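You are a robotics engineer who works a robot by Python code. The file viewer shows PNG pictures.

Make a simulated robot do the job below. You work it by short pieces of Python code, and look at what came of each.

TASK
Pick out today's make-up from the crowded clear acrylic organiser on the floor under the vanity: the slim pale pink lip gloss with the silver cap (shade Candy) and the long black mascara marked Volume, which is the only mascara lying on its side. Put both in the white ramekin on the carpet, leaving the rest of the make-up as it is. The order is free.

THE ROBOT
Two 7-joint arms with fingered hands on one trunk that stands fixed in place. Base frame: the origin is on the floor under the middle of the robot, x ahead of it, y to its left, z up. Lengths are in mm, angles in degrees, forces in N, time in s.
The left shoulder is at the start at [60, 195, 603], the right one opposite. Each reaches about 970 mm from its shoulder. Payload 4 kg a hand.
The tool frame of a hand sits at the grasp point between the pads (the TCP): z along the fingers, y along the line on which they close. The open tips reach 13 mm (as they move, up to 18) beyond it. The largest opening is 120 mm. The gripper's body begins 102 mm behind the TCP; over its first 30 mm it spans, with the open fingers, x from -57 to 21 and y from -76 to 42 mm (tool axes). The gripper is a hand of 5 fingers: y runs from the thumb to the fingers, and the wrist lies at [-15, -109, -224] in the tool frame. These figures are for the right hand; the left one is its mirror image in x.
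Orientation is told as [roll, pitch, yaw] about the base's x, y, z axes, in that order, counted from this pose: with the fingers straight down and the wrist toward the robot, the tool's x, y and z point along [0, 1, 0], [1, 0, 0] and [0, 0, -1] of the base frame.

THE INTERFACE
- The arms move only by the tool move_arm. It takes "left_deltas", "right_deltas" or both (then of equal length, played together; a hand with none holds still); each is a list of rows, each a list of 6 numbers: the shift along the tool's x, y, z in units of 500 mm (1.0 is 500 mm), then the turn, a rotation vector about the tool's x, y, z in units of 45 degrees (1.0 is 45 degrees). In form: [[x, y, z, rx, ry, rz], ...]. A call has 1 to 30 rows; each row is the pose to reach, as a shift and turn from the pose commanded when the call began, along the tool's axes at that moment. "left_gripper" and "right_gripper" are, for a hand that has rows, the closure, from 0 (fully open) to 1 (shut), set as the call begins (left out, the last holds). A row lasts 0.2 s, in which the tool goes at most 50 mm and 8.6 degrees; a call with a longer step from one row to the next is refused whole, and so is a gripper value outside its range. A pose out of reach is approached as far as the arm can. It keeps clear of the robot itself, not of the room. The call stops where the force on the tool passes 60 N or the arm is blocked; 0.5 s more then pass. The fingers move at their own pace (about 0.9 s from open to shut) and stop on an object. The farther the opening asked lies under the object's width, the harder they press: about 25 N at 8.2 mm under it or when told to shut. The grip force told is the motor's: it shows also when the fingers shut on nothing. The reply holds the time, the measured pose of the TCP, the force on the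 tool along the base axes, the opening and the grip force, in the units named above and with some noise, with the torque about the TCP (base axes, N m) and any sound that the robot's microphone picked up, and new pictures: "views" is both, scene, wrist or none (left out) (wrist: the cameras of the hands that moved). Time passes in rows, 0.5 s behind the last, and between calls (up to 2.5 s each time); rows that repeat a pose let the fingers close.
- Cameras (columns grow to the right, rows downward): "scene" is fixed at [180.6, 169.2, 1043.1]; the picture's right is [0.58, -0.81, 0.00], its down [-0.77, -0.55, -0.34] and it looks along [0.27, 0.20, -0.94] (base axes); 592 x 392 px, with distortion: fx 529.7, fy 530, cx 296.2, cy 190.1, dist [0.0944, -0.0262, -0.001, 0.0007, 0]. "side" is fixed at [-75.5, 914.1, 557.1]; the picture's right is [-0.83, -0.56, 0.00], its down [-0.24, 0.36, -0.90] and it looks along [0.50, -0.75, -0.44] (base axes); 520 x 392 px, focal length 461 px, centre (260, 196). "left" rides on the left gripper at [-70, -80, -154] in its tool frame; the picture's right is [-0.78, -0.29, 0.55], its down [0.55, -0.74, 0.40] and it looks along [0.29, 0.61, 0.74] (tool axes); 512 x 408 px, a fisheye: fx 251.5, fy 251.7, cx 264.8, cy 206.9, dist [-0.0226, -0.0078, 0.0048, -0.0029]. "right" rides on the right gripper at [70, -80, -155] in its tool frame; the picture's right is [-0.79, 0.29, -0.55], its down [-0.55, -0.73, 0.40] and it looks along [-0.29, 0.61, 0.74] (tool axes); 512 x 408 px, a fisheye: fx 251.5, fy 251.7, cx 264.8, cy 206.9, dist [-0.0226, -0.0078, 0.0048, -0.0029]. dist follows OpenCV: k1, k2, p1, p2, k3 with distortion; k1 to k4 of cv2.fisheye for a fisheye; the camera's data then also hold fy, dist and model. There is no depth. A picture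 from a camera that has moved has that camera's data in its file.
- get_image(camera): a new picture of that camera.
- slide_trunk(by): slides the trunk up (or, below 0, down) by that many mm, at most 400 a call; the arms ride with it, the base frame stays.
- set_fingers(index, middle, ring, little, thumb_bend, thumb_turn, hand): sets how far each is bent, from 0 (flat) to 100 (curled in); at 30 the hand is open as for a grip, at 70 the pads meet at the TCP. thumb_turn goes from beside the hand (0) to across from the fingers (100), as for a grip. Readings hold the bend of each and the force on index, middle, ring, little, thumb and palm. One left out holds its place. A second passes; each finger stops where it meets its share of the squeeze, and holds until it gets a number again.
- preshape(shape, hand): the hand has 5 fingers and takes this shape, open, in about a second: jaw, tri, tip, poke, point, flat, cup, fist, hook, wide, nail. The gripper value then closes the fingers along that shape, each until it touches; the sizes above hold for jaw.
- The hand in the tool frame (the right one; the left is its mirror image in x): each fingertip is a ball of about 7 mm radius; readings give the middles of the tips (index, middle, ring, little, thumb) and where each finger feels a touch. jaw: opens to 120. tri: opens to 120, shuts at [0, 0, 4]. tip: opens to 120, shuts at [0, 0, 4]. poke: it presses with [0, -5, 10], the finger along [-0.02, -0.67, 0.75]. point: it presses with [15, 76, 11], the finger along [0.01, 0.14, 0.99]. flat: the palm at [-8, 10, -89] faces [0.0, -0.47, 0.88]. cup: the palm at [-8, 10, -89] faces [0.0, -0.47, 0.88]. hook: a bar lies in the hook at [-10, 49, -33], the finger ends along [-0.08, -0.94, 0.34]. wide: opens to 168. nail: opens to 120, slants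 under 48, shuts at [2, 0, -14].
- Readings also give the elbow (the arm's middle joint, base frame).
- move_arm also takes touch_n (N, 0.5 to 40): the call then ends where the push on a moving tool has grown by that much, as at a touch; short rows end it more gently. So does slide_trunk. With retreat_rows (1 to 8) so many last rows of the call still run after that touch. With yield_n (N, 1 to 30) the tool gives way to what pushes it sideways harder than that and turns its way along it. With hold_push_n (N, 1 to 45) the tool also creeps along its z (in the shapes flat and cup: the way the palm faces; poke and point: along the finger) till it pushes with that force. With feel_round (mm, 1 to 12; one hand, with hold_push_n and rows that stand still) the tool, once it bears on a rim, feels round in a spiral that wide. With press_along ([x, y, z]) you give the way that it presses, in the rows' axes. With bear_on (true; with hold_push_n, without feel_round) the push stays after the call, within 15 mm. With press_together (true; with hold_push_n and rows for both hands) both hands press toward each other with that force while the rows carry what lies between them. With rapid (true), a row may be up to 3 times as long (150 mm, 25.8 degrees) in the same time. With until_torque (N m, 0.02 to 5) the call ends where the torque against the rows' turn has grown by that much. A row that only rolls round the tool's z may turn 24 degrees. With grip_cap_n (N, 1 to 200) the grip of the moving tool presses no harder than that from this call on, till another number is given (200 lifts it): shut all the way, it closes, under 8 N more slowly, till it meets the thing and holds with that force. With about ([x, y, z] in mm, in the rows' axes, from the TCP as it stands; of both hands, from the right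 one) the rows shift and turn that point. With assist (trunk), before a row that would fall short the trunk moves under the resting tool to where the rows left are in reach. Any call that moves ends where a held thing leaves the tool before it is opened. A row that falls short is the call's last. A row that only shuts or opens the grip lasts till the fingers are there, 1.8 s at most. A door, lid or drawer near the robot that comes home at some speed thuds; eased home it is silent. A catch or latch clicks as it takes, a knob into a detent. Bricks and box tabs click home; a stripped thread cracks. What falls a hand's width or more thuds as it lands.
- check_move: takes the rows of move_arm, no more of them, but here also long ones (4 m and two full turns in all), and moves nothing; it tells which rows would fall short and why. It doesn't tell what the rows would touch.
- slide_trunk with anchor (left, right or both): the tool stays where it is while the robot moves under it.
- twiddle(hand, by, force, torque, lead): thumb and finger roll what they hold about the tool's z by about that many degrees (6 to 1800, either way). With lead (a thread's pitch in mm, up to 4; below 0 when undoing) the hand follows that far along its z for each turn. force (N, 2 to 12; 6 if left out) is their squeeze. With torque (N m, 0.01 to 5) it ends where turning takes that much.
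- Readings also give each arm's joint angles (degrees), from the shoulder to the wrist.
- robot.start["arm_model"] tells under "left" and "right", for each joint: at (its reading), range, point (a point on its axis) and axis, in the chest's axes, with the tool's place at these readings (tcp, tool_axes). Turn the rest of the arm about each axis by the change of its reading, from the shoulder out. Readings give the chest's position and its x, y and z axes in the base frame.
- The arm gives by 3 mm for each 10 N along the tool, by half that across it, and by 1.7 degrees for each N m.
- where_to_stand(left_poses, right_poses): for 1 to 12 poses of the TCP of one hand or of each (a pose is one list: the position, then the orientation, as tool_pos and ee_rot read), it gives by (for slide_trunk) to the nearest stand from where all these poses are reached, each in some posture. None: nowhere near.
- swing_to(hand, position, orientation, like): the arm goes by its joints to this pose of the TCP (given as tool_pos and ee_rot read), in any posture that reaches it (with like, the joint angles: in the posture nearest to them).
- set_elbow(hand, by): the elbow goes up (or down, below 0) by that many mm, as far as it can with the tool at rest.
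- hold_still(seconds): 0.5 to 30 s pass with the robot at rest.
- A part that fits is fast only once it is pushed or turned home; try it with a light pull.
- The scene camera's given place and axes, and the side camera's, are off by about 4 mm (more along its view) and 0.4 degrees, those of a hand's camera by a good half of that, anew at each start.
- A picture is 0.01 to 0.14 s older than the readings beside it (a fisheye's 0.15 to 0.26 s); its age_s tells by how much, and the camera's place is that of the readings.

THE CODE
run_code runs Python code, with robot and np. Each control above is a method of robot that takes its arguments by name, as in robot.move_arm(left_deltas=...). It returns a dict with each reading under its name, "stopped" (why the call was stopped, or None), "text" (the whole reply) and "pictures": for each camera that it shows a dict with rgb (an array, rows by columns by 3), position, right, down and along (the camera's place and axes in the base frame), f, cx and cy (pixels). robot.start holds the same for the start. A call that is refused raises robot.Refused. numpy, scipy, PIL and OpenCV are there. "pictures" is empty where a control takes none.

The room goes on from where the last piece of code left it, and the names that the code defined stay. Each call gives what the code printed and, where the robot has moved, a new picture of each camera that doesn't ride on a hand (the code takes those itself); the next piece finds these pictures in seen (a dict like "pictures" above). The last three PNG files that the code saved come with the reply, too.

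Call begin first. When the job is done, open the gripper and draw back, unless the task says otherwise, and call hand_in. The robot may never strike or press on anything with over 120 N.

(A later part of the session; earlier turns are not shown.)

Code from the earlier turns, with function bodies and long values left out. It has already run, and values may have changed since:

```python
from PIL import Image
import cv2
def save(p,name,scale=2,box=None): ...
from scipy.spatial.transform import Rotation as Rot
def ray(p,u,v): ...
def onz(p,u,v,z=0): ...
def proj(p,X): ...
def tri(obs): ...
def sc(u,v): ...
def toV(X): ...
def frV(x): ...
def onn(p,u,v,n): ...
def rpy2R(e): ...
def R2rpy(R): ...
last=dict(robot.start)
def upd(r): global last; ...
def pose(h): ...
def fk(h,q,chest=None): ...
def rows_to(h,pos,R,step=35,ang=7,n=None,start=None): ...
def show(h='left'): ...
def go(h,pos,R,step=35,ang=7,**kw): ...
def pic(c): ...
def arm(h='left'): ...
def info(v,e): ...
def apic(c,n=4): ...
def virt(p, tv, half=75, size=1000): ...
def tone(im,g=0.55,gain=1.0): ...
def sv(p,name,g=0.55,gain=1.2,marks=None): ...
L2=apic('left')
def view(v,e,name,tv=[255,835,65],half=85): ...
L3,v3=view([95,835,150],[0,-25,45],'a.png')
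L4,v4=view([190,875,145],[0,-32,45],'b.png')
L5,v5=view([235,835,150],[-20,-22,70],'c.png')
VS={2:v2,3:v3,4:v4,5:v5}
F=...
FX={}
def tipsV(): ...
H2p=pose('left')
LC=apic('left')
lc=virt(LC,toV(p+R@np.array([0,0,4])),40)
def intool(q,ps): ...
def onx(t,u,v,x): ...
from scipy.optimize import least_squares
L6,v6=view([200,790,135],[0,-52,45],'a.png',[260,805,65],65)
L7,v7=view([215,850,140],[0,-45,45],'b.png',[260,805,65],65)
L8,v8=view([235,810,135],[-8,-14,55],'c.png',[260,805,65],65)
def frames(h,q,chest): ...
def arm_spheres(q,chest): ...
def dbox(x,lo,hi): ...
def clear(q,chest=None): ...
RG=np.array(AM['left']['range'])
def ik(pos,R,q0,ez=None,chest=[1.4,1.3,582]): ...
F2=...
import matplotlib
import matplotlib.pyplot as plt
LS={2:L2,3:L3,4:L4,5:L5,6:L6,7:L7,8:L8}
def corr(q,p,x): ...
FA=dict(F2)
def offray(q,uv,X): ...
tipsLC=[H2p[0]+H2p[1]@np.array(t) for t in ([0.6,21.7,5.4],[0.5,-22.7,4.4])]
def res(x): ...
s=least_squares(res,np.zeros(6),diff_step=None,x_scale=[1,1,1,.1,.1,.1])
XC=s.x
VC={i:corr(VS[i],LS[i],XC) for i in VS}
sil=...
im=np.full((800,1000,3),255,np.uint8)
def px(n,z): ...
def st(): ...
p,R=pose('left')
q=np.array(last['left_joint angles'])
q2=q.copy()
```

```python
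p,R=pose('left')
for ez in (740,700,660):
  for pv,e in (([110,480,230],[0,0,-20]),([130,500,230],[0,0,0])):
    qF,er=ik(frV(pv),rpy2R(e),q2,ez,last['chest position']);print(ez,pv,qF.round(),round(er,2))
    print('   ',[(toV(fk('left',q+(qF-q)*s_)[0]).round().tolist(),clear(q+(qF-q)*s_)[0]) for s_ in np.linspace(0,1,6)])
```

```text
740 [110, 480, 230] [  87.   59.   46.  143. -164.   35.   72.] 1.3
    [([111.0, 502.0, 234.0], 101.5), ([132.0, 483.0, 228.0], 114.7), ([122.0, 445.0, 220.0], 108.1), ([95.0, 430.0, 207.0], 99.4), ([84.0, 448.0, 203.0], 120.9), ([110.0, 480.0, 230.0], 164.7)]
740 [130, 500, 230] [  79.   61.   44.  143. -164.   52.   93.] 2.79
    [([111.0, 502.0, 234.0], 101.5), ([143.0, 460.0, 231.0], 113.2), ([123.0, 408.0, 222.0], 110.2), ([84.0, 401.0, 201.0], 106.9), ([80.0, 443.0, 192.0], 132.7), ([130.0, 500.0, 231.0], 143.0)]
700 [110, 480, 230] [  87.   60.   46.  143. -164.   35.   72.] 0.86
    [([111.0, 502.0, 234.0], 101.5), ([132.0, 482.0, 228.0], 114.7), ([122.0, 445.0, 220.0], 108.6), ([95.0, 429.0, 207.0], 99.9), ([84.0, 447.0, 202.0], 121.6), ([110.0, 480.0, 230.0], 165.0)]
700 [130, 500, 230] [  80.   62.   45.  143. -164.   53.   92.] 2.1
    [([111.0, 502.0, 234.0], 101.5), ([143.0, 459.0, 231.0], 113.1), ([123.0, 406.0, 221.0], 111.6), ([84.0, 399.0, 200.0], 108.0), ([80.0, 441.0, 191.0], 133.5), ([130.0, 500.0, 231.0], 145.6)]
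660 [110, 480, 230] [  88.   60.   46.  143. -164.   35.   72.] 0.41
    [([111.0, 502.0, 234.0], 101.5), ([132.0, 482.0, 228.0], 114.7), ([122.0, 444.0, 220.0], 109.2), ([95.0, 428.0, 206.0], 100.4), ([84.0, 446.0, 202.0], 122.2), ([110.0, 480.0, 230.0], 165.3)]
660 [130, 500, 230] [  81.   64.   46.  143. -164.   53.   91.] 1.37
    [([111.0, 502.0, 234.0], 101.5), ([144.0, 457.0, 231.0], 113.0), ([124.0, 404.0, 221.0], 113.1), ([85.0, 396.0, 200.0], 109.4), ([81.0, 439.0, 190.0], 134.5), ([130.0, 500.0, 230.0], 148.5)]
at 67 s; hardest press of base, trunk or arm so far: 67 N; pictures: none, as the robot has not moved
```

```python
def ikm(pos,R,q0,chest=[1.4,1.3,582]):
    def f(q):
        t,Rq,pts=fk('left',q,chest)
        m=np.minimum(q-RG[:,0],RG[:,1]-q)
        return np.r_[t-pos,Rot.from_matrix(R.T@Rq).as_rotvec()*200,0.5*np.exp(-m/10),(q-q0)*0.0005]
    q0=np.clip(np.array(q0,float),RG[:,0]+1,RG[:,1]-1)
    s=least_squares(f,q0,bounds=(RG[:,0],RG[:,1]),max_nfev=60)
    q=s.x
    return q,np.linalg.norm(s.fun[:6]),np.minimum(q-RG[:,0],RG[:,1]-q).min()
c=[1.4,1.3,582]
def rep(v,e,q0,c=c):
    q,er,m=ikm(frV(v),rpy2R(e),q0,c);print(v,e,q.round(),'err',round(er,1),'m',round(m),toV(fk('left',q,c)[2][3]).round(),clear(q,c));return q
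qf=np.array([40,88,30,66,-145,50,130.])
for v,e in [([276,806,79],[-10,0,55]),([276,806,79],[-18,0,55]),([276,806,100],[-18,0,55]),([276,790,115],[-18,-8,55]),([260,740,130],[-18,-8,55]),([200,650,160],[-18,-5,40]),([130,570,180],[-15,0,30]),([50,500,160],[-15,0,30]),
 ([261,857,76],[-15,-5,85]),([261,857,76],[-22,-5,85]),([261,857,76],[-22,0,88]),([261,857,105],[-22,-5,85])]:
    rep(v,e,qf)
for yaw in (-30,0,30,60,90):
    for roll,pit in ((0,0),(-20,0),(20,0),(0,15),(-20,15)):
        rep([-71,411,40],[roll,pit,yaw],[70,70,30,130,-150,50,80+yaw])
```

```text
[276, 806, 79] [-10, 0, 55] [  35.   88.   27.   61. -129.   43.  124.] err 0.0 m 30 [ -7. 514. 500.] (7.7, 'wr', 'vanity')
[276, 806, 79] [-18, 0, 55] [  40.   86.   27.   65. -141.   37.  137.] err 0.0 m 23 [-36. 520. 499.] (17.8, 'wr', 'vanity')
[276, 806, 100] [-18, 0, 55] [  40.   83.   26.   69. -139.   38.  138.] err 0.0 m 25 [-39. 525. 521.] (-0.8, 'wr', 'vanity')
[276, 790, 115] [-18, -8, 55] [  40.   80.   24.   77. -152.   47.  149.] err 0.0 m 12 [-44. 528. 533.] (27.5, 'wr', 'vanity')
[260, 740, 130] [-18, -8, 55] [  43.   76.   25.   91. -156.   55.  153.] err 0.0 m 8 [-71. 533. 555.] (61.5, 'fore', 'h1')
[200, 650, 160] [-18, -5, 40] [  67.   75.   42.  114. -164.   56.  130.] err 11.3 m 0 [-205.  514.  537.] (94.0, 'flange', 'vanity')
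[130, 570, 180] [-15, 0, 30] [  96.   96.   60.  131. -164.   64.   87.] err 4.1 m 0 [-318.  396.  412.] (132.3, 'wr', 'h1')
[50, 500, 160] [-15, 0, 30] [ 127.  118.   59.  141. -164.   67.   53.] err 16.5 m 0 [-334.  203.  322.] (183.6, 'wr', 'h1')
[261, 857, 76] [-15, -5, 85] [ 18. 104.   5.  22. -90.  49. 130.] err 0.3 m 14 [ 92. 442. 434.] (22.9, 'wr', 'vanity')
[261, 857, 76] [-22, -5, 85] [  32.   99.   32.   42. -133.   55.  146.] err 0.0 m 19 [ 30. 482. 445.] (33.7, 'wr', 'vanity')
[261, 857, 76] [-22, 0, 88] [  30.   97.   29.   41. -122.   52.  145.] err 0.0 m 21 [ 36. 484. 456.] (23.6, 'wr', 'vanity')
[261, 857, 105] [-22, -5, 85] [  34.   94.   34.   51. -134.   58.  147.] err 0.0 m 24 [ 13. 499. 469.] (5.1, 'wr', 'vanity')
[-71, 411, 40] [0, 0, -30] [ 125.   83.   36.  130. -154.   18.    6.] err 0.0 m 4 [-429.  256.  489.] (263.1, 'wr', 'h1')
[-71, 411, 40] [-20, 0, -30] [  93.   65.   17.  122. -129.  -11.   17.] err 0.0 m 25 [-351.  425.  576.] (204.0, 'wr', 'legL')
[-71, 411, 40] [20, 0, -30] [ 129.   89.   37.  131. -164.   25.   -2.] err 40.9 m 0 [-425.  222.  460.] (275.8, 'wr', 'h1')
[-71, 411, 40] [0, 15, -30] [ 117.   85.   38.  133. -153.   40.   13.] err 0.0 m 11 [-410.  299.  473.] (239.7, 'wr', 'h1')
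[-71, 411, 40] [-20, 15, -30] [  87.   64.   18.  124. -133.    5.   32.] err 0.0 m 23 [-322.  453.  585.] (183.8, 'wr', 'vanity')
[-71, 411, 40] [0, 0, 0] [ 129.   91.   40.  131. -164.   32.   34.] err 33.9 m 0 [-422.  221.  453.] (262.5, 'wr', 'h1')
[-71, 411, 40] [-20, 0, 0] [ 128.   85.   37.  126. -155.   10.   38.] err 0.0 m 1 [-431.  234.  485.] (273.6, 'wr', 'vanity')
[-71, 411, 40] [20, 0, 0] [ 129.   98.   43.  133. -164.   49.   22.] err 78.9 m 0 [-405.  212.  414.] (248.2, 'wr', 'h1')
[-71, 411, 40] [0, 15, 0] [ 129.   98.   42.  134. -164.   53.   31.] err 3.0 m 0 [-403.  211.  411.] (257.8, 'wr', 'h1')
[-71, 411, 40] [-20, 15, 0] [ 115.   78.   35.  128. -147.   22.   49.] err 0.0 m 14 [-413.  319.  513.] (226.6, 'wr', 'h1')
[-71, 411, 40] [0, 0, 30] [ 129.   97.   44.  133. -164.   53.   58.] err 68.4 m 0 [-408.  214.  419.] (242.9, 'wr', 'h1')
[-71, 411, 40] [-20, 0, 30] [ 129.   88.   39.  126. -164.   24.   69.] err 50.2 m 0 [-426.  224.  465.] (263.5, 'wr', 'h1')
[-71, 411, 40] [20, 0, 30] [  26.   83.  -23.  136. -164.   85.  172.] err 8.7 m 0 [ 12. 515. 534.] (94.6, 'elbow', 'h1b')
[-71, 411, 40] [0, 15, 30] [ 129.  102.   45.  134. -164.   64.   57.] err 25.1 m 0 [-394.  207.  395.] (244.4, 'wr', 'h1')
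[-71, 411, 40] [-20, 15, 30] [ 129.   89.   39.  130. -164.   34.   74.] err 7.9 m 0 [-425.  223.  462.] (263.6, 'wr', 'h1')
[-71, 411, 40] [0, 0, 60] [  58.   76.   -2.  136. -164.   87.  172.] err 31.8 m 0 [-171.  522.  525.] (88.3, 'elbow', 'h1b')
[-71, 411, 40] [-20, 0, 60] [  64.   74.    4.  136. -164.   82.  172.] err 92.6 m 0 [-205.  514.  533.] (99.3, 'elbow', 'h1b')
[-71, 411, 40] [20, 0, 60] [  59.   80.    5.  134. -153.   94.  159.] err 0.0 m 11 [-168.  518.  501.] (94.4, 'elbow', 'h1')
[-71, 411, 40] [0, 15, 60] [  81.   71.   15.  135. -164.   67.  147.] err 22.8 m 0 [-296.  470.  543.] (173.0, 'elbow', 'vanity')
[-71, 411, 40] [-20, 15, 60] [ 129.   92.   41.  132. -164.   49.  100.] err 42.2 m 0 [-419.  220.  445.] (255.9, 'wr', 'h1')
[-71, 411, 40] [0, 0, 90] [  84.   86.   17.  135. -164.  100.  172.] err 3.6 m 0 [-291.  445.  451.] (193.6, 'elbow', 'h1')
[-71, 411, 40] [-20, 0, 90] [  87.   85.   21.  135. -164.   96.  172.] err 67.2 m 0 [-307.  435.  457.] (207.6, 'elbow', 'vanity')
[-71, 411, 40] [20, 0, 90] [  76.   87.   26.  130. -138.  104.  161.] err 0.0 m 11 [-245.  473.  451.] (147.8, 'elbow', 'h1')
[-71, 411, 40] [0, 15, 90] [  92.   79.   21.  136. -163.   79.  164.] err 0.0 m 1 [-339.  422.  495.] (220.7, 'elbow', 'vanity')
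[-71, 411, 40] [-20, 15, 90] [  94.   77.   22.  136. -164.   74.  172.] err 54.4 m 0 [-347.  418.  507.] (225.0, 'elbow', 'vanity')
at 67 s; hardest press of base, trunk or arm so far: 67 N; pictures: none, as the robot has not moved
```

```python
for v,yaw in (([277,806,80],55),([261,857,76],86)):
    print(v)
    for roll in (-15,-25,-35,-45):
        for tilt in (0,6,12,18):
            out=[]
            for ez in (520,470,420,370):
                q,er=ik(frV(v),rpy2R([roll,-tilt,yaw]),[45,95,60,60,20,-55,-60],ez,c)
                out.append((round(fk('left',q,c)[2][3][2]),round(clear(q,c)[0]) if er<1 else None,round(q[4]),round(q[5])))
            print(roll,tilt,out)
```

```text
[277, 806, 80]
-15 0 [(520, -44, 77, -31), (470, -38, 49, -44), (420, -23, 30, -51), (370, -8, 12, -56)]
-15 6 [(520, -24, 58, -37), (470, -20, 37, -47), (420, -11, 22, -52), (370, -2, 8, -55)]
-15 12 [(520, 2, 46, -42), (470, 2, 28, -50), (420, 7, 14, -54), (370, 10, 2, -56)]
-15 18 [(520, 29, 39, -46), (470, 27, 20, -54), (420, 31, 7, -57), (370, 32, -5, -57)]
-25 0 [(520, -36, 59, -26), (470, -27, 44, -35), (420, -11, 32, -41), (370, 7, 20, -46)]
-25 6 [(520, -11, 41, -32), (470, -9, 31, -39), (420, 2, 21, -43), (370, 14, 12, -46)]
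-25 12 [(520, 16, 30, -39), (470, 14, 20, -44), (420, 19, 11, -46), (370, 25, 4, -47)]
-25 18 [(520, 43, 24, -45), (470, 38, 12, -49), (420, 42, 3, -50), (370, 45, -5, -49)]
-35 0 [(520, -15, 35, -22), (470, -13, 34, -27), (420, 4, 30, -31), (370, 26, 25, -35)]
-35 6 [(520, 12, 21, -30), (470, 7, 19, -32), (420, 16, 16, -34), (370, 31, 13, -35)]
-35 12 [(520, 38, 13, -37), (470, 30, 8, -38), (420, 34, 4, -38), (370, 43, 1, -37)]
-35 18 [(520, 62, 10, -44), (470, 48, 0, -45), (420, 56, -6, -43), (370, 61, -10, -40)]
-45 0 [(520, 25, 3, -25), (470, 8, 12, -22), (420, 18, 20, -22), (370, 46, 25, -23)]
-45 6 [(520, 47, -1, -34), (470, 31, -1, -30), (420, 34, 3, -27), (370, 50, 8, -25)]
-45 12 [(520, 70, -1, -42), (470, 45, -9, -37), (420, 54, -10, -33), (370, 62, -8, -28)]
-45 18 [(512, 64, 2, -49), (470, 58, -14, -44), (420, 74, -19, -39), (370, 79, -21, -32)]
[261, 857, 76]
-15 0 [(449, None, -27, -55), (445, None, -26, -56), (441, None, -26, -56), (437, None, -26, -57)]
-15 6 [(443, None, -35, -56), (439, None, -34, -57), (435, None, -34, -57), (431, None, -34, -58)]
-15 12 [(435, None, -42, -58), (432, None, -42, -58), (428, None, -42, -59), (425, None, -42, -59)]
-15 18 [(426, None, -50, -59), (424, None, -50, -59), (421, None, -50, -60), (418, None, -50, -60)]
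-25 0 [(493, -32, 164, -26), (469, -34, 90, -41), (420, -15, 11, -56), (385, -2, -11, -58)]
-25 6 [(482, -15, 164, -29), (469, -20, 115, -38), (420, -5, 7, -58), (384, 5, -16, -60)]
-25 12 [(451, 0, 65, -49), (450, 0, 58, -50), (420, 10, 2, -60), (385, 17, -21, -61)]
-25 18 [(436, 23, 27, -55), (435, 23, 26, -55), (420, 26, 61, -50), (389, 33, -26, -62)]
-35 0 [(503, -14, 121, -21), (470, -13, 44, -44), (420, 1, 16, -52), (370, 16, -5, -54)]
-35 6 [(491, 5, 99, -30), (470, 3, 42, -47), (420, 13, 11, -55), (370, 26, -10, -57)]
-35 12 [(477, 25, 86, -38), (470, 22, 49, -48), (420, 29, 7, -58), (370, 37, -16, -59)]
-35 18 [(459, 20, 70, -46), (458, 20, 67, -46), (420, 18, 4, -60), (370, 19, -22, -61)]
-45 0 [(499, 21, 66, -30), (470, 12, 30, -44), (420, 24, 10, -49), (370, 38, -5, -50)]
-45 6 [(488, 38, 60, -36), (470, 29, 30, -47), (420, 38, 5, -52), (370, 41, -11, -52)]
-45 12 [(475, 37, 55, -42), (470, 36, 38, -48), (420, 30, 2, -56), (370, 26, -17, -55)]
-45 18 [(458, 20, 49, -48), (457, 20, 48, -49), (420, 20, 1, -59), (370, 11, -22, -58)]
at 67 s; hardest press of base, trunk or arm so far: 67 N; pictures: none, as the robot has not moved
```

```python
go('left',frV([170,600,190]),rpy2R([-10,-10,25]),step=30,ang=6);st()
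go('left',frV([262,700,125]),rpy2R([-25,-14,55]),step=25,ang=5);st()
r=upd(robot.set_elbow(hand='left',by=-130));print(r['stopped']);show();st()
go('left',frV([270,730,115]),rpy2R([-25,-14,55]),step=10,ang=5);st()
upd(robot.hold_still(seconds=1));st()
```

```text
left V [168.8 599.  188. ] rpy [-10.   -9.8  25. ] F [-0.3  0.8 -0.4] w 30.8 gf 0.1 ff [0.0, 0.0, 0.0, 0.0, 0.0, 0.1] stop None
 q [ 76.   73.8  61.9 120.6  23.8 -56.9 -81.7] elbow [-246.9  495.8  550.3] chest 587.4 clear (90.7, 'fore', 'h1b')
left V [261.3 702.2 126.2] rpy [-24.6 -13.9  54.9] F [ 0.4 -0.1 -0.4] w 30.8 gf 0.1 ff [0.0, 0.1, 0.1, 0.1, 0.1, 0.0] stop None
 q [ 64.3  97.6  66.9  93.8   5.7 -66.9 -63.5] elbow [-151.7  490.3  430.2] chest 586.8 clear (80.2, 'fore', 'h1')
None
left V [261.5 702.6 126.6] rpy [-25.1 -14.1  55. ] F [ 0.3  0.  -0.1] w 30.8 gf 0.0 ff [0.0, 0.0, 0.0, 0.0, 0.0, 0.0] stop None
 q [ 74.2 117.9  84.3  96.3  -5.1 -65.  -87.2] elbow [-160.3  414.4  330.3] chest 586.2 clear (93.6, 'disc', 'vanity')
left V [271.4 727.8 114.9] rpy [-25.2 -14.1  55.1] F [ 0.8 -0.2 -0.5] w 30.8 gf 0.1 ff [0.0, 0.0, 0.0, 0.1, 0.0, 0.1] stop None
 q [ 68.5 111.8  80.9  88.4  -1.8 -61.7 -80.1] elbow [-144.6  446.1  359.4] chest 585.7 clear (70.4, 'disc', 'vanity')
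 q [ 68.5 111.8  80.9  88.4  -1.8 -61.7 -80.1] elbow [-144.6  446.1  359.4] chest 585.7 clear (70.4, 'disc', 'vanity')
at 75 s; hardest press of base, trunk or arm so far: 67 N; pictures: scene, side
```

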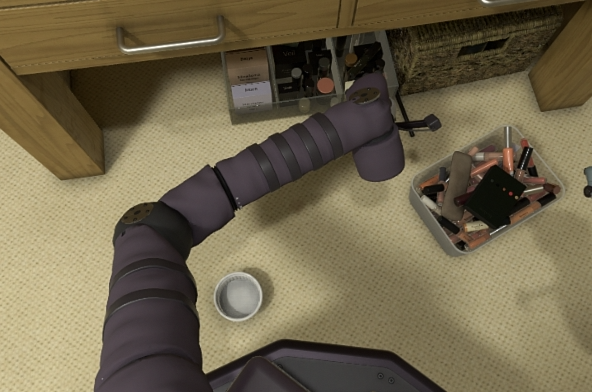

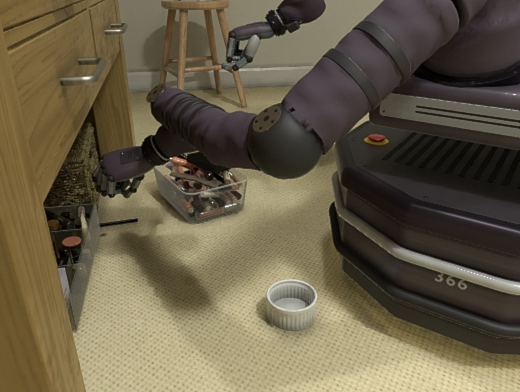

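```python
r=upd(robot.move_arm(left_deltas=[[0]*6]*3,left_gripper=0.84));print(r['left_grip_width'],r['left_fingertips'])
def settle(n=3):
    ps=[];Rs=[];ts=[]
    for _ in range(n):
        r=upd(robot.move_arm(left_deltas=[[0]*6])) if False else upd(robot.hold_still(seconds=0.5))
        p,R=pose('left');ps.append(p);Rs.append(R);ts.append(r['left_fingertips'])
    return np.mean(ps,0),Rot.from_matrix(np.array(Rs)).mean().as_matrix(),np.mean(ts,0)
for _ in range(3):
    p,R,T=settle(2);print(toV(p),R2rpy(R),T[0],T[4])
def hand_caps(it,tt):
    it=np.array(it);tt=np.array(tt)
    return {'idx':[(it,it+[-1.8,15.8,-15],7.2),(it+[-1.8,15.8,-15],np.array([-4,it[1]+27,-39.]),8.3)],
     'thumb':[(tt,tt+[0.3,-15,-23.2],7.7),(tt+[0.3,-15,-23.2],np.array([1,tt[1]-21,-59.]),9.5)],
     'mid':[(np.array([10.5,1.7,-34.6]),np.array([11,34,-34.]),8)],
     'ring':[(np.array([27,-5,-43.]),np.array([27,27,-43.]),8)],
     'lit':[(np.array([42,-6,-54.]),np.array([42,20,-53.]),8)]}
def dcyl(x,c,r_,top):
    dr=np.hypot(x[0]-c[0],x[1]-c[1])-r_;dz=x[2]-top
    return np.hypot(max(dr,0),max(dz,0))+min(max(dr,dz),0)
def dseg(x,a,b,r_):
    a=np.array(a,float);b=np.array(b,float);s=np.clip((x-a)@(b-a)/((b-a)@(b-a)),0,1);return np.linalg.norm(x-a-s*(b-a))-r_
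G0,G1=np.array([229,796.9,74.]),np.array([294.5,808,72.3])
M0,M1=np.array([219.3,818.4,72]),np.array([293.6,888.4,70.5])
SC={'wall':lambda x:dbox(x,[-45,780,0],[313.5,782.7,73.3]),'rwall':lambda x:dbox(x,[310.5,780,0],[313.5,1100,73.3]),
 'div':lambda x:dbox(x,[194,780,0],[198,1100,73.3]),'tube':lambda x:dbox(x,[201,791,0],[230.5,796.5,96.5]),
 'jar':lambda x:dcyl(x,(248,801),16,66.5),'fdark':lambda x:dcyl(x,(274,800),9.5,65),'dark':lambda x:dcyl(x,(289.5,844.5),9.5,65.3),
 'orange':lambda x:dcyl(x,(228.5,857.8),11.5,77.5),'box':lambda x:dbox(x,[242,845,0],[306,896,61]),'sbox':lambda x:dbox(x,[225,820,0],[272,842,62.8]),
 'stick':lambda x:dcyl(x,(220.3,921.8),9,77.3),'basket':lambda x:dbox(x,[328,795,0],[610,1050,168]),
 'gloss':lambda x:dseg(x,G0,G1,6.75),'masc':lambda x:dseg(x,M0,M1,8.7)}
def hclear(v,R,it,tt,thr=6,pr=True):
    out={}
    for nm,caps in hand_caps(it,tt).items():
        for a,b,r_ in caps:
            for s_ in np.linspace(0,1,7):
                x=np.array(v)+toV(R@(a+(b-a)*s_))
                for k,f in SC.items():
                    d=f(x)-r_
                    if d<thr: out[nm+'-'+k]=round(float(min(out.get(nm+'-'+k,99),d)),1)
    return out
def tcp_for_thumb(tv,R,tt): return np.array(tv)-toV(R@np.array(tt))
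IT,TT=T[0],T[4]
for e in ([-25,-6,55],[-25,-4,55],[-22,-6,55]):
  R=rpy2R(e)
  for tv in ([280,790.8,76],[280,791.5,75],[277,790.5,76]):
    v=tcp_for_thumb(tv,R,TT);print(e,tv,'tcp',v,'idx',v+toV(R@IT),hclear(v,R,IT,TT))
```

```text
19.0 [[0.0, 17.1, 4.8], [8.5, -7.7, -56.3], [24.6, -10.1, -66.5], [36.6, -11.0, -73.3], [-0.3, -16.6, 3.0]]
[271.1 727.8 115.1] [-25.1 -14.1  55. ] [ 0.  17.1  4.8] [  0.1 -18.    4.1]
[271.1 727.8 115.1] [-25.1 -14.1  55. ] [ 0.  17.1  4.8] [  0.1 -18.    4.1]
[271.1 727.8 115.1] [-25.1 -14.1  55. ] [ 0.  17.1  4.8] [  0.1 -18.    4.1]
[-25, -6, 55] [280, 790.8, 76] tcp [275.3 807.8  81.6] idx [274.3 825.3  79.1] {'thumb-wall': 0.0, 'thumb-fdark': 3.4, 'thumb-gloss': 0.4, 'ring-tube': 4.7}
[-25, -6, 55] [280, 791.5, 75] tcp [275.3 808.5  80.6] idx [274.3 826.   78.1] {'thumb-wall': -0.2, 'thumb-fdark': 2.3, 'thumb-gloss': -0.4, 'ring-tube': 3.8}
[-25, -6, 55] [277, 790.5, 76] tcp [272.3 807.5  81.6] idx [271.3 825.   79.1] {'thumb-wall': -0.2, 'thumb-fdark': 3.3, 'thumb-gloss': 0.2, 'ring-tube': 4.1}
[-25, -4, 55] [280, 790.8, 76] tcp [275.3 807.9  81. ] idx [274.3 825.4  77.9] {'thumb-wall': 0.2, 'thumb-fdark': 3.4, 'thumb-gloss': 0.4, 'ring-tube': 4.3}
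[-25, -4, 55] [280, 791.5, 75] tcp [275.3 808.6  80. ] idx [274.3 826.1  76.9] {'thumb-wall': -0.0, 'thumb-fdark': 2.3, 'thumb-gloss': -0.4, 'ring-tube': 3.4}
[-25, -4, 55] [277, 790.5, 76] tcp [272.3 807.6  81. ] idx [271.3 825.1  77.9] {'thumb-wall': -0.0, 'thumb-fdark': 3.3, 'thumb-gloss': 0.2, 'ring-tube': 3.7}
[-22, -6, 55] [280, 790.8, 76] tcp [275.5 807.8  81.7] idx [274.3 825.3  79.1] {'thumb-wall': 0.1, 'thumb-fdark': 3.4, 'thumb-gloss': 0.4}
[-22, -6, 55] [280, 791.5, 75] tcp [275.5 808.5  80.7] idx [274.3 826.   78.1] {'thumb-wall': -0.1, 'thumb-fdark': 2.3, 'thumb-gloss': -0.4}
[-22, -6, 55] [277, 790.5, 76] tcp [272.5 807.5  81.7] idx [271.3 825.   79.1] {'thumb-wall': -0.1, 'thumb-fdark': 3.3, 'thumb-gloss': 0.2}
at 79 s; hardest press of base, trunk or arm so far: 67 N; pictures: scene, side
```

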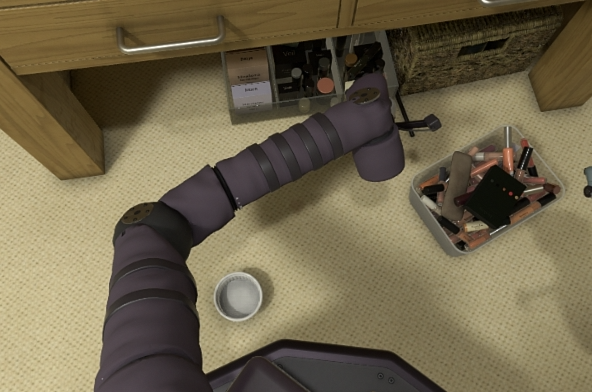

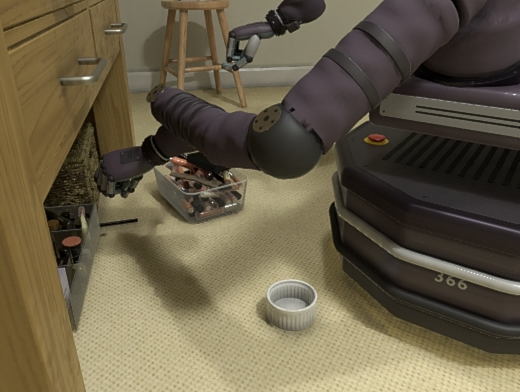

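```python
def ikq2(pos,R,q2v,chest=[1.4,1.3,585]):
    q0=np.array([50,q2v,80,60,10,-50,-80.])
    def f(q):
        t,Rq,pts=fk('left',q,chest)
        return np.r_[t-pos,Rot.from_matrix(R.T@Rq).as_rotvec()*200,(q[1]-q2v)*0.2,(q-q0)*0.001]
    s=least_squares(f,q0,bounds=(RG[:,0],RG[:,1]));return s.x,np.linalg.norm(s.fun[:6])
ITc,TTc=np.array([0,14,5.2]),np.array([0,-14.5,4.1])
c=[1.4,1.3,585]
for yaw in (47,51,55):
  for roll in (-20,-25,-30):
    for tilt in (2,5,8):
        R=rpy2R([roll,-tilt,yaw]);v=tcp_for_thumb([281,793.5,72.7],R,TTc)
        cl=[clear(ikq2(frV(v),R,q2v)[0],c)[0] for q2v in (104,110,116)]
        h=hclear(v,R,ITc,TTc,9)
        print(yaw,roll,tilt,v,'idx',v+toV(R@ITc),cl,{k:x for k,x in h.items() if 'tube' in k or k=='thumb-wall'})
```

```text
47 -20 2 [279.1 807.8  77.1] idx [280.4 822.   72.7] [-10.3, 0.1, 10.3] {'thumb-wall': 0.8, 'ring-tube': 7.0, 'lit-tube': 8.8}
47 -20 5 [279.1 807.6  77.8] idx [280.4 822.   74.2] [-6.4, 4.0, 11.9] {'thumb-wall': 0.3, 'ring-tube': 7.0}
47 -20 8 [279.1 807.3  78.5] idx [280.4 821.9  75.6] [-0.1, 7.8, 15.4] {'thumb-wall': -0.2, 'ring-tube': 7.1}
47 -25 2 [278.8 807.8  76.9] idx [280.5 822.   72.7] [-2.2, 9.9, 21.0] {'thumb-wall': 0.5, 'ring-tube': 2.5, 'lit-tube': 3.6}
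47 -25 5 [278.8 807.6  77.7] idx [280.5 822.   74.2] [1.4, 12.6, 22.7] {'thumb-wall': 0.1, 'ring-tube': 2.3, 'lit-tube': 3.7}
47 -25 8 [278.8 807.3  78.4] idx [280.5 821.9  75.7] [6.4, 16.8, 25.2] {'thumb-wall': -0.3, 'ring-tube': 2.4, 'lit-tube': 3.9}
47 -30 2 [278.4 807.8  76.8] idx [280.6 822.   72.7] [6.3, 21.3, 33.3] {'thumb-wall': 0.3, 'ring-tube': -1.6, 'lit-tube': -1.8}
47 -30 5 [278.5 807.6  77.5] idx [280.6 822.   74.2] [9.8, 22.7, 35.3] {'thumb-wall': -0.1, 'ring-tube': -2.1, 'lit-tube': -1.8}
47 -30 8 [278.5 807.3  78.2] idx [280.6 821.9  75.7] [14.0, 25.7, 36.8] {'thumb-wall': -0.6, 'ring-tube': -2.2, 'lit-tube': -1.6}
51 -20 2 [278.1 807.6  77.1] idx [278.4 821.9  72.7] [-11.4, -1.3, 6.7] {'thumb-wall': 0.6, 'ring-tube': 6.3, 'lit-tube': 8.7}
51 -20 5 [278.1 807.4  77.8] idx [278.4 821.9  74.2] [-5.8, 2.4, 9.5] {'thumb-wall': 0.2, 'ring-tube': 6.7}
51 -20 8 [278.2 807.1  78.5] idx [278.4 821.8  75.6] [1.0, 7.3, 13.0] {'thumb-wall': -0.3, 'ring-tube': 7.0}
51 -25 2 [277.8 807.6  76.9] idx [278.5 821.9  72.7] [-3.0, 7.6, 17.2] {'thumb-wall': 0.4, 'ring-tube': 1.6, 'lit-tube': 3.4}
51 -25 5 [277.8 807.4  77.7] idx [278.5 821.9  74.2] [1.5, 11.5, 19.3] {'thumb-wall': -0.0, 'ring-tube': 2.0, 'lit-tube': 3.7}
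51 -25 8 [277.8 807.1  78.4] idx [278.5 821.8  75.7] [8.2, 15.5, 22.9] {'thumb-wall': -0.5, 'ring-tube': 2.3, 'lit-tube': 4.0}
51 -30 2 [277.5 807.6  76.8] idx [278.6 821.9  72.7] [6.1, 17.7, 29.2] {'thumb-wall': 0.1, 'ring-tube': -3.2, 'lit-tube': -2.2}
51 -30 5 [277.5 807.3  77.5] idx [278.6 821.9  74.2] [9.7, 20.8, 30.5] {'thumb-wall': -0.3, 'ring-tube': -2.8, 'lit-tube': -1.9}
51 -30 8 [277.5 807.1  78.2] idx [278.6 821.8  75.7] [15.5, 24.8, 33.3] {'thumb-wall': -0.7, 'ring-tube': -2.4, 'lit-tube': -1.6}
55 -20 2 [277.1 807.4  77.1] idx [276.4 821.7  72.7] [-11.2, -2.3, 4.3] {'thumb-wall': 0.6, 'ring-tube': 6.2, 'lit-tube': 8.7}
55 -20 5 [277.2 807.2  77.8] idx [276.4 821.6  74.2] [-4.7, 1.5, 7.8] {'thumb-wall': 0.1, 'ring-tube': 6.6}
55 -20 8 [277.2 806.9  78.5] idx [276.4 821.5  75.6] [2.0, 6.5, 10.3] {'thumb-wall': -0.3, 'ring-tube': 7.1}
55 -25 2 [276.8 807.3  76.9] idx [276.5 821.7  72.7] [-3.2, 6.9, 14.0] {'thumb-wall': 0.3, 'ring-tube': 1.4, 'lit-tube': 3.4}
55 -25 5 [276.8 807.1  77.7] idx [276.5 821.6  74.2] [3.0, 10.2, 17.4] {'thumb-wall': -0.1, 'ring-tube': 1.9, 'lit-tube': 3.9}
55 -25 8 [276.9 806.8  78.4] idx [276.5 821.5  75.7] [9.8, 15.2, 19.6] {'thumb-wall': -0.6, 'ring-tube': 2.4, 'lit-tube': 4.4}
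55 -30 2 [276.5 807.3  76.8] idx [276.6 821.7  72.7] [5.6, 16.3, 25.0] {'thumb-wall': -0.0, 'ring-tube': -3.3, 'lit-tube': -2.2}
55 -30 5 [276.5 807.1  77.5] idx [276.6 821.6  74.2] [11.1, 19.9, 27.8] {'thumb-wall': -0.4, 'ring-tube': -2.8, 'lit-tube': -1.6}
55 -30 8 [276.6 806.8  78.2] idx [276.6 821.5  75.7] [18.4, 24.8, 30.2] {'thumb-wall': -0.9, 'ring-tube': -2.4, 'lit-tube': -1.1}
at 79 s; hardest press of base, trunk or arm so far: 67 N; pictures: none, as the robot has not moved
```

```python
from scipy.spatial.transform import Slerp
def tips():
    T=np.array(last['left_fingertips']);return T[0],T[4]
def precheck(v,R,it,tt,dq2=4):
    p0,R0_=pose('left');sl=Slerp([0,1],Rot.from_matrix(np.array([R0_,R])));hm={};am=[]
    q2v=min(last['left_joint angles'][1]-dq2,110)
    for s_ in np.linspace(0.2,1,5):
        vv=toV(p0)*(1-s_)+np.array(v)*s_;Rr_=sl(s_).as_matrix()
        for k,x in hclear(vv,Rr_,it,tt).items(): hm[k]=min(hm.get(k,99),x)
        q,er=ikq2(frV(vv),Rr_,q2v,last['chest position']);am.append(clear(q)[0] if er<2 else -99)
    return hm,min(am)
def mv(v,e,step=8,ang=2.5,amin=0,hmin=1.5,ignore=(),fix=True,**kw):
    R=rpy2R(e) if np.shape(e)==(3,) else e
    it,tt=tips();hm,am=precheck(v,R,it,tt)
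    print('pre',hm,'arm',am)
    assert am>=amin,'arm too near'
    assert all(x>=hmin or k in ignore or k.split('-')[1] in ignore for k,x in hm.items()),'hand too near'
    rows=rows_to('left',frV(v),R,step,ang);assert len(rows)<=29
    r=upd(robot.move_arm(left_deltas=rows+[rows[-1]],**kw))
    if r['stopped']: show();st();raise RuntimeError(r['stopped'])
    if fix:
        p,Rm=pose('left')
        if np.linalg.norm(p-frV(v))>0.7:
            rows=rows_to('left',frV(v),R,n=1);r=upd(robot.move_arm(left_deltas=rows*2))
    show();st();p,Rm=pose('left');it,tt=tips();print(' thumb',toV(p+Rm@tt),'idx',toV(p+Rm@it))
def mvt(tv,e,**kw):
    R=rpy2R(e);mv(tcp_for_thumb(tv,R,tips()[1]),e,**kw)
def look(name,tv,half=45,marks=None,n=3,g=0.55):
    P_=apic('left',n);Pc=corr(P_,P_,XC);q=virt(Pc,tv,half)
    p,Rm=pose('left');it,tt=tips()
    sv(q,name,g=g,marks=[toV(p+Rm@it),toV(p+Rm@tt)]+list(marks or []));return q
mvt([280,750,100],[-22,-16,52],step=12)
mvt([280,789,92],[-22,-16,52])
upd(robot.hold_still(seconds=0.5))
g1=look('a.png',[270,805,75],50,[G0,G1,FX['candy'],FX['corner'],FX['tubeR']])
```

```text
pre {} arm 39.0
left V [276.5 766.7 108.1] rpy [-22.2 -16.1  52.1] F [ 0.  -0.2  0.7] w 19.0 gf 0.0 ff [0.1, 0.0, 0.0, 0.0, 0.1, 0.1] stop None
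 q [ 60.9 103.4  74.6  78.3   3.7 -56.6 -75.3] elbow [-121.6  484.   402.6] chest 587.1 clear (38.6, 'disc', 'vanity')
 thumb [280.  750.8  99.4] idx [276.2 784.5 108.6]
pre {} arm 13.8
left V [275.2 804.  100.3] rpy [-21.6 -16.1  51.9] F [-0.3 -0.3 -1.2] w 19.0 gf 0.1 ff [0.0, 0.1, 0.0, 0.1, 0.0, 0.0] stop None
 q [ 57.  102.7  75.3  67.9   6.1 -50.1 -76.8] elbow [-94.1 489.2 412.7] chest 587.2 clear (11.6, 'fore', 'vanity')
 thumb [278.6 788.   91.6] idx [274.8 821.7 100.8]
at 83 s; hardest press of base, trunk or arm so far: 67 N; pictures: scene, side, a.png
```

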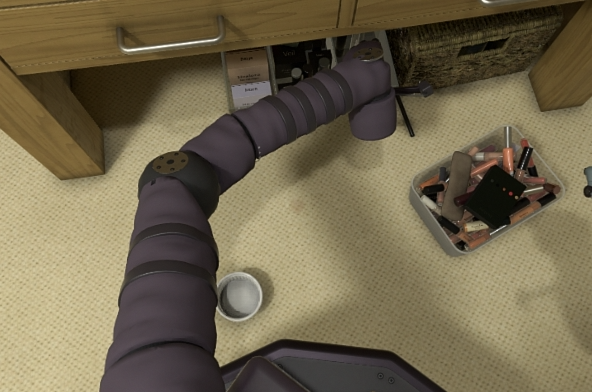

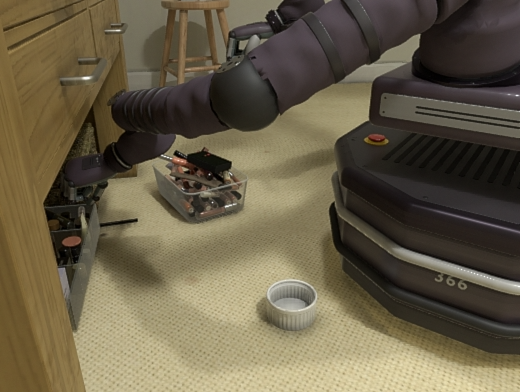

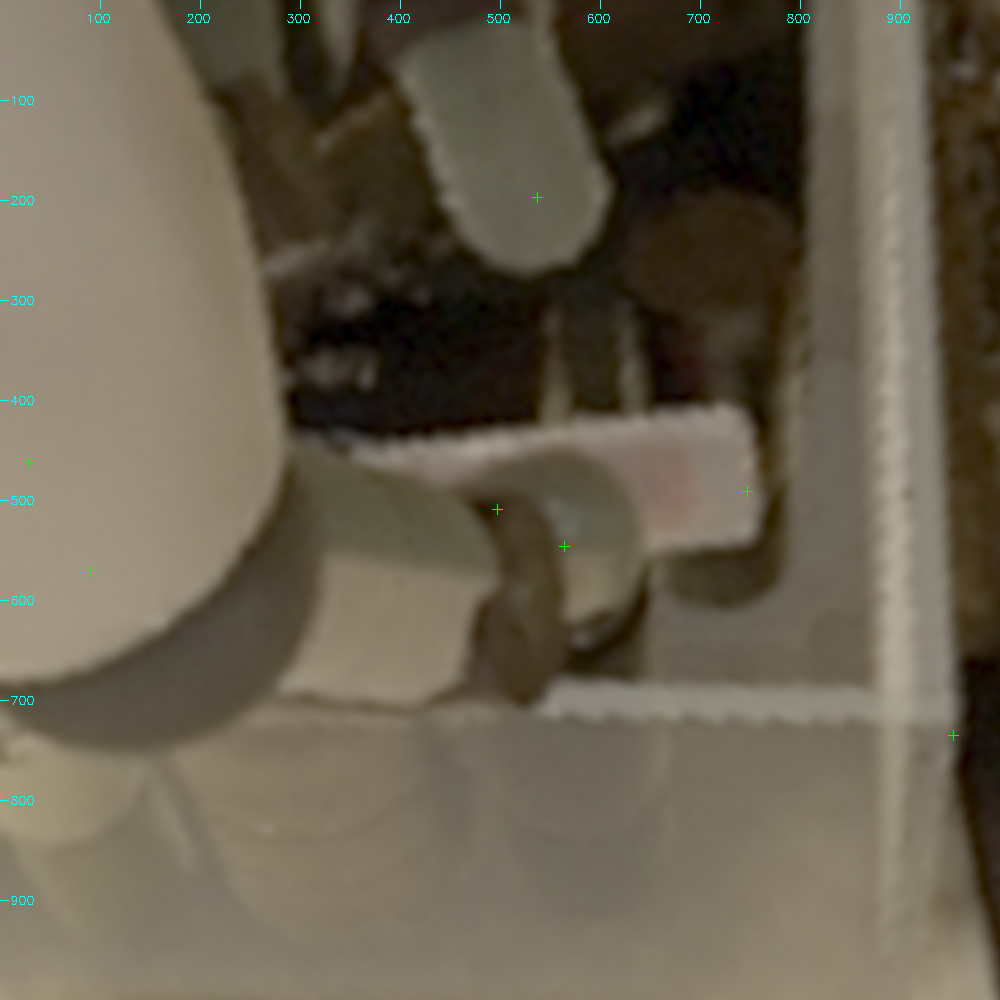

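```python
r=upd(robot.set_elbow(hand='left',by=-50));show();st()
mvt([280.5,790.5,85],[-22,-11,52],step=5,hmin=1.0)
g2=look('a.png',[270,805,75],50,[G0,G1,FX['candy'],FX['corner'],FX['tubeR']])
```

```text
left V [276.7 804.5 100.3] rpy [-21.5 -16.1  51.7] F [ 0.  -0.6  0.3] w 19.0 gf 0.1 ff [0.0, 0.0, 0.1, 0.0, 0.1, 0.0] stop None
 q [ 60.6 113.9  90.9  69.2  -1.1 -49.8 -91.8] elbow [-102.9  454.   363.5] chest 587.4 clear (14.8, 'disc', 'vanity')
pre {'thumb-gloss': 4.9} arm 4.5
left V [277.1 808.4  93.1] rpy [-22.4 -10.7  52.2] F [ 0.6 -0.2  0.5] w 19.0 gf 0.0 ff [0.0, 0.1, 0.1, 0.1, 0.0, 0.0] stop None
 q [ 58.  108.8  86.7  63.4   9.9 -47.1 -90.6] elbow [-94.8 469.2 388.6] chest 587.5 clear (-1.2, 'disc', 'vanity')
 thumb [280.7 791.8  86. ] idx [276.7 826.2  91.9]
at 86 s; hardest press of base, trunk or arm so far: 67 N; pictures: scene, side, a.png
```

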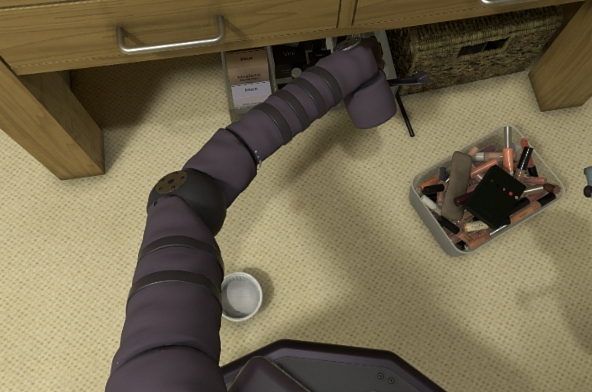

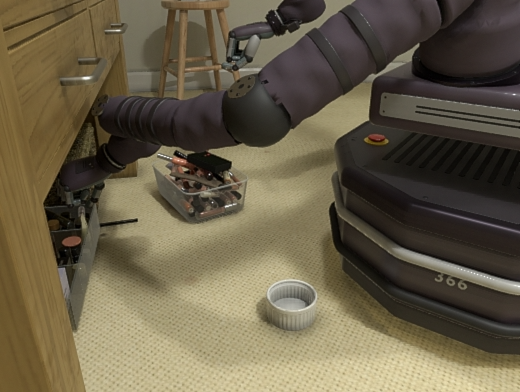

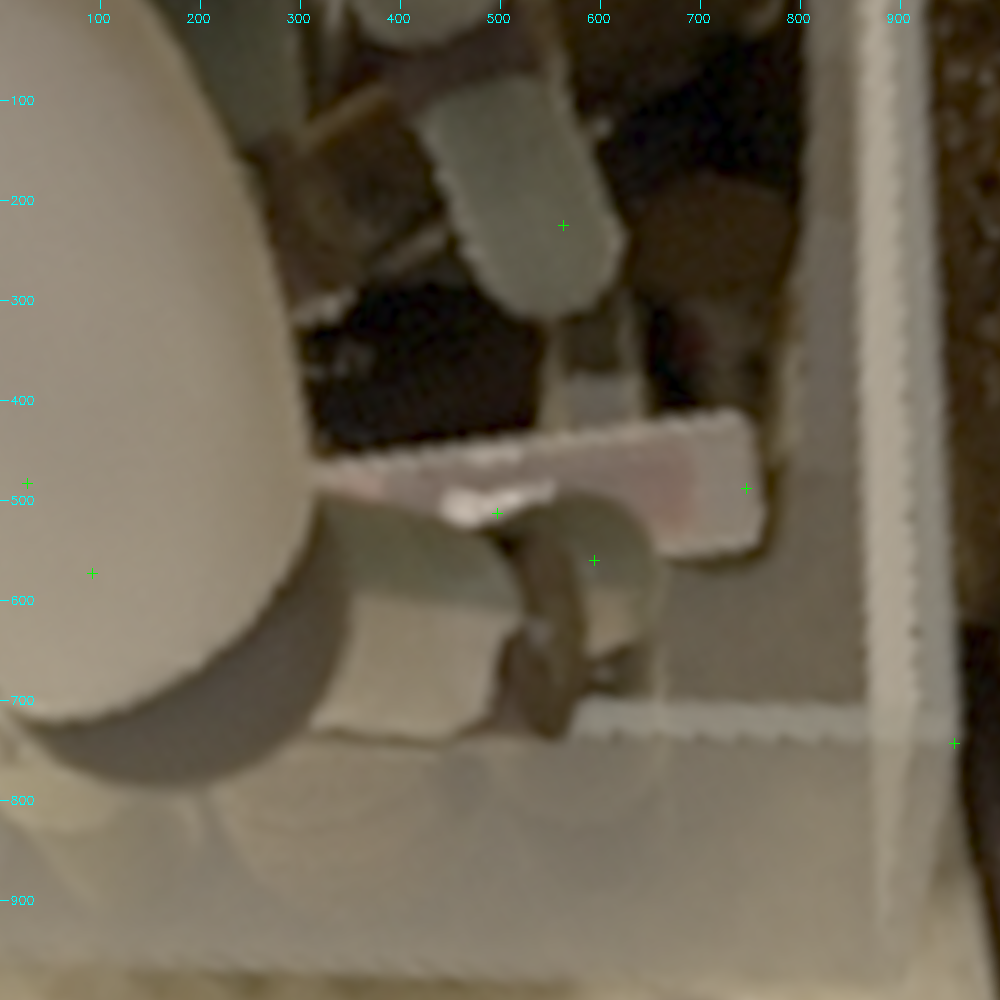

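```python
upd(robot.hold_still(seconds=0.5))
q=last['left_joint angles'];t,Rq,pts=fk('left',q);p,Rm=pose('left');print(toV(t-p))
fr=frames('left',q,last['chest position']);P6,A6=fr[5][:2];print(toV(P6),toV(A6)*100,toV(P6-100*A6))
dc=toV(P6-100*A6)
Dn=apic('side');d2=virt(Dn,dc,90);sv(d2,'a.png',0.7,1.2,[dc,[dc[0],713,366],[dc[0],713,400],[dc[0],750,366]])
Rn=apic('right');r2=virt(Rn,dc,120);sv(r2,'b.png',0.7,1.2,[dc,[dc[0],713,366],[dc[0],713,400],[dc[0]+100,713,366]])
Sn=apic('scene');s2_=virt(Sn,dc,90);sv(s2_,'c.png',0.7,1.2,[dc,[dc[0],713,366],[dc[0],713,400],[dc[0]+60,713,366]])
```

```text
[0.8 1.  5.2]
[197.9 653.2 275.2] [ 32.1 -64.4 -69.5] [165.8 717.6 344.7]
at 87 s; hardest press of base, trunk or arm so far: 67 N; pictures: scene, side, a.png, b.png, c.png
```

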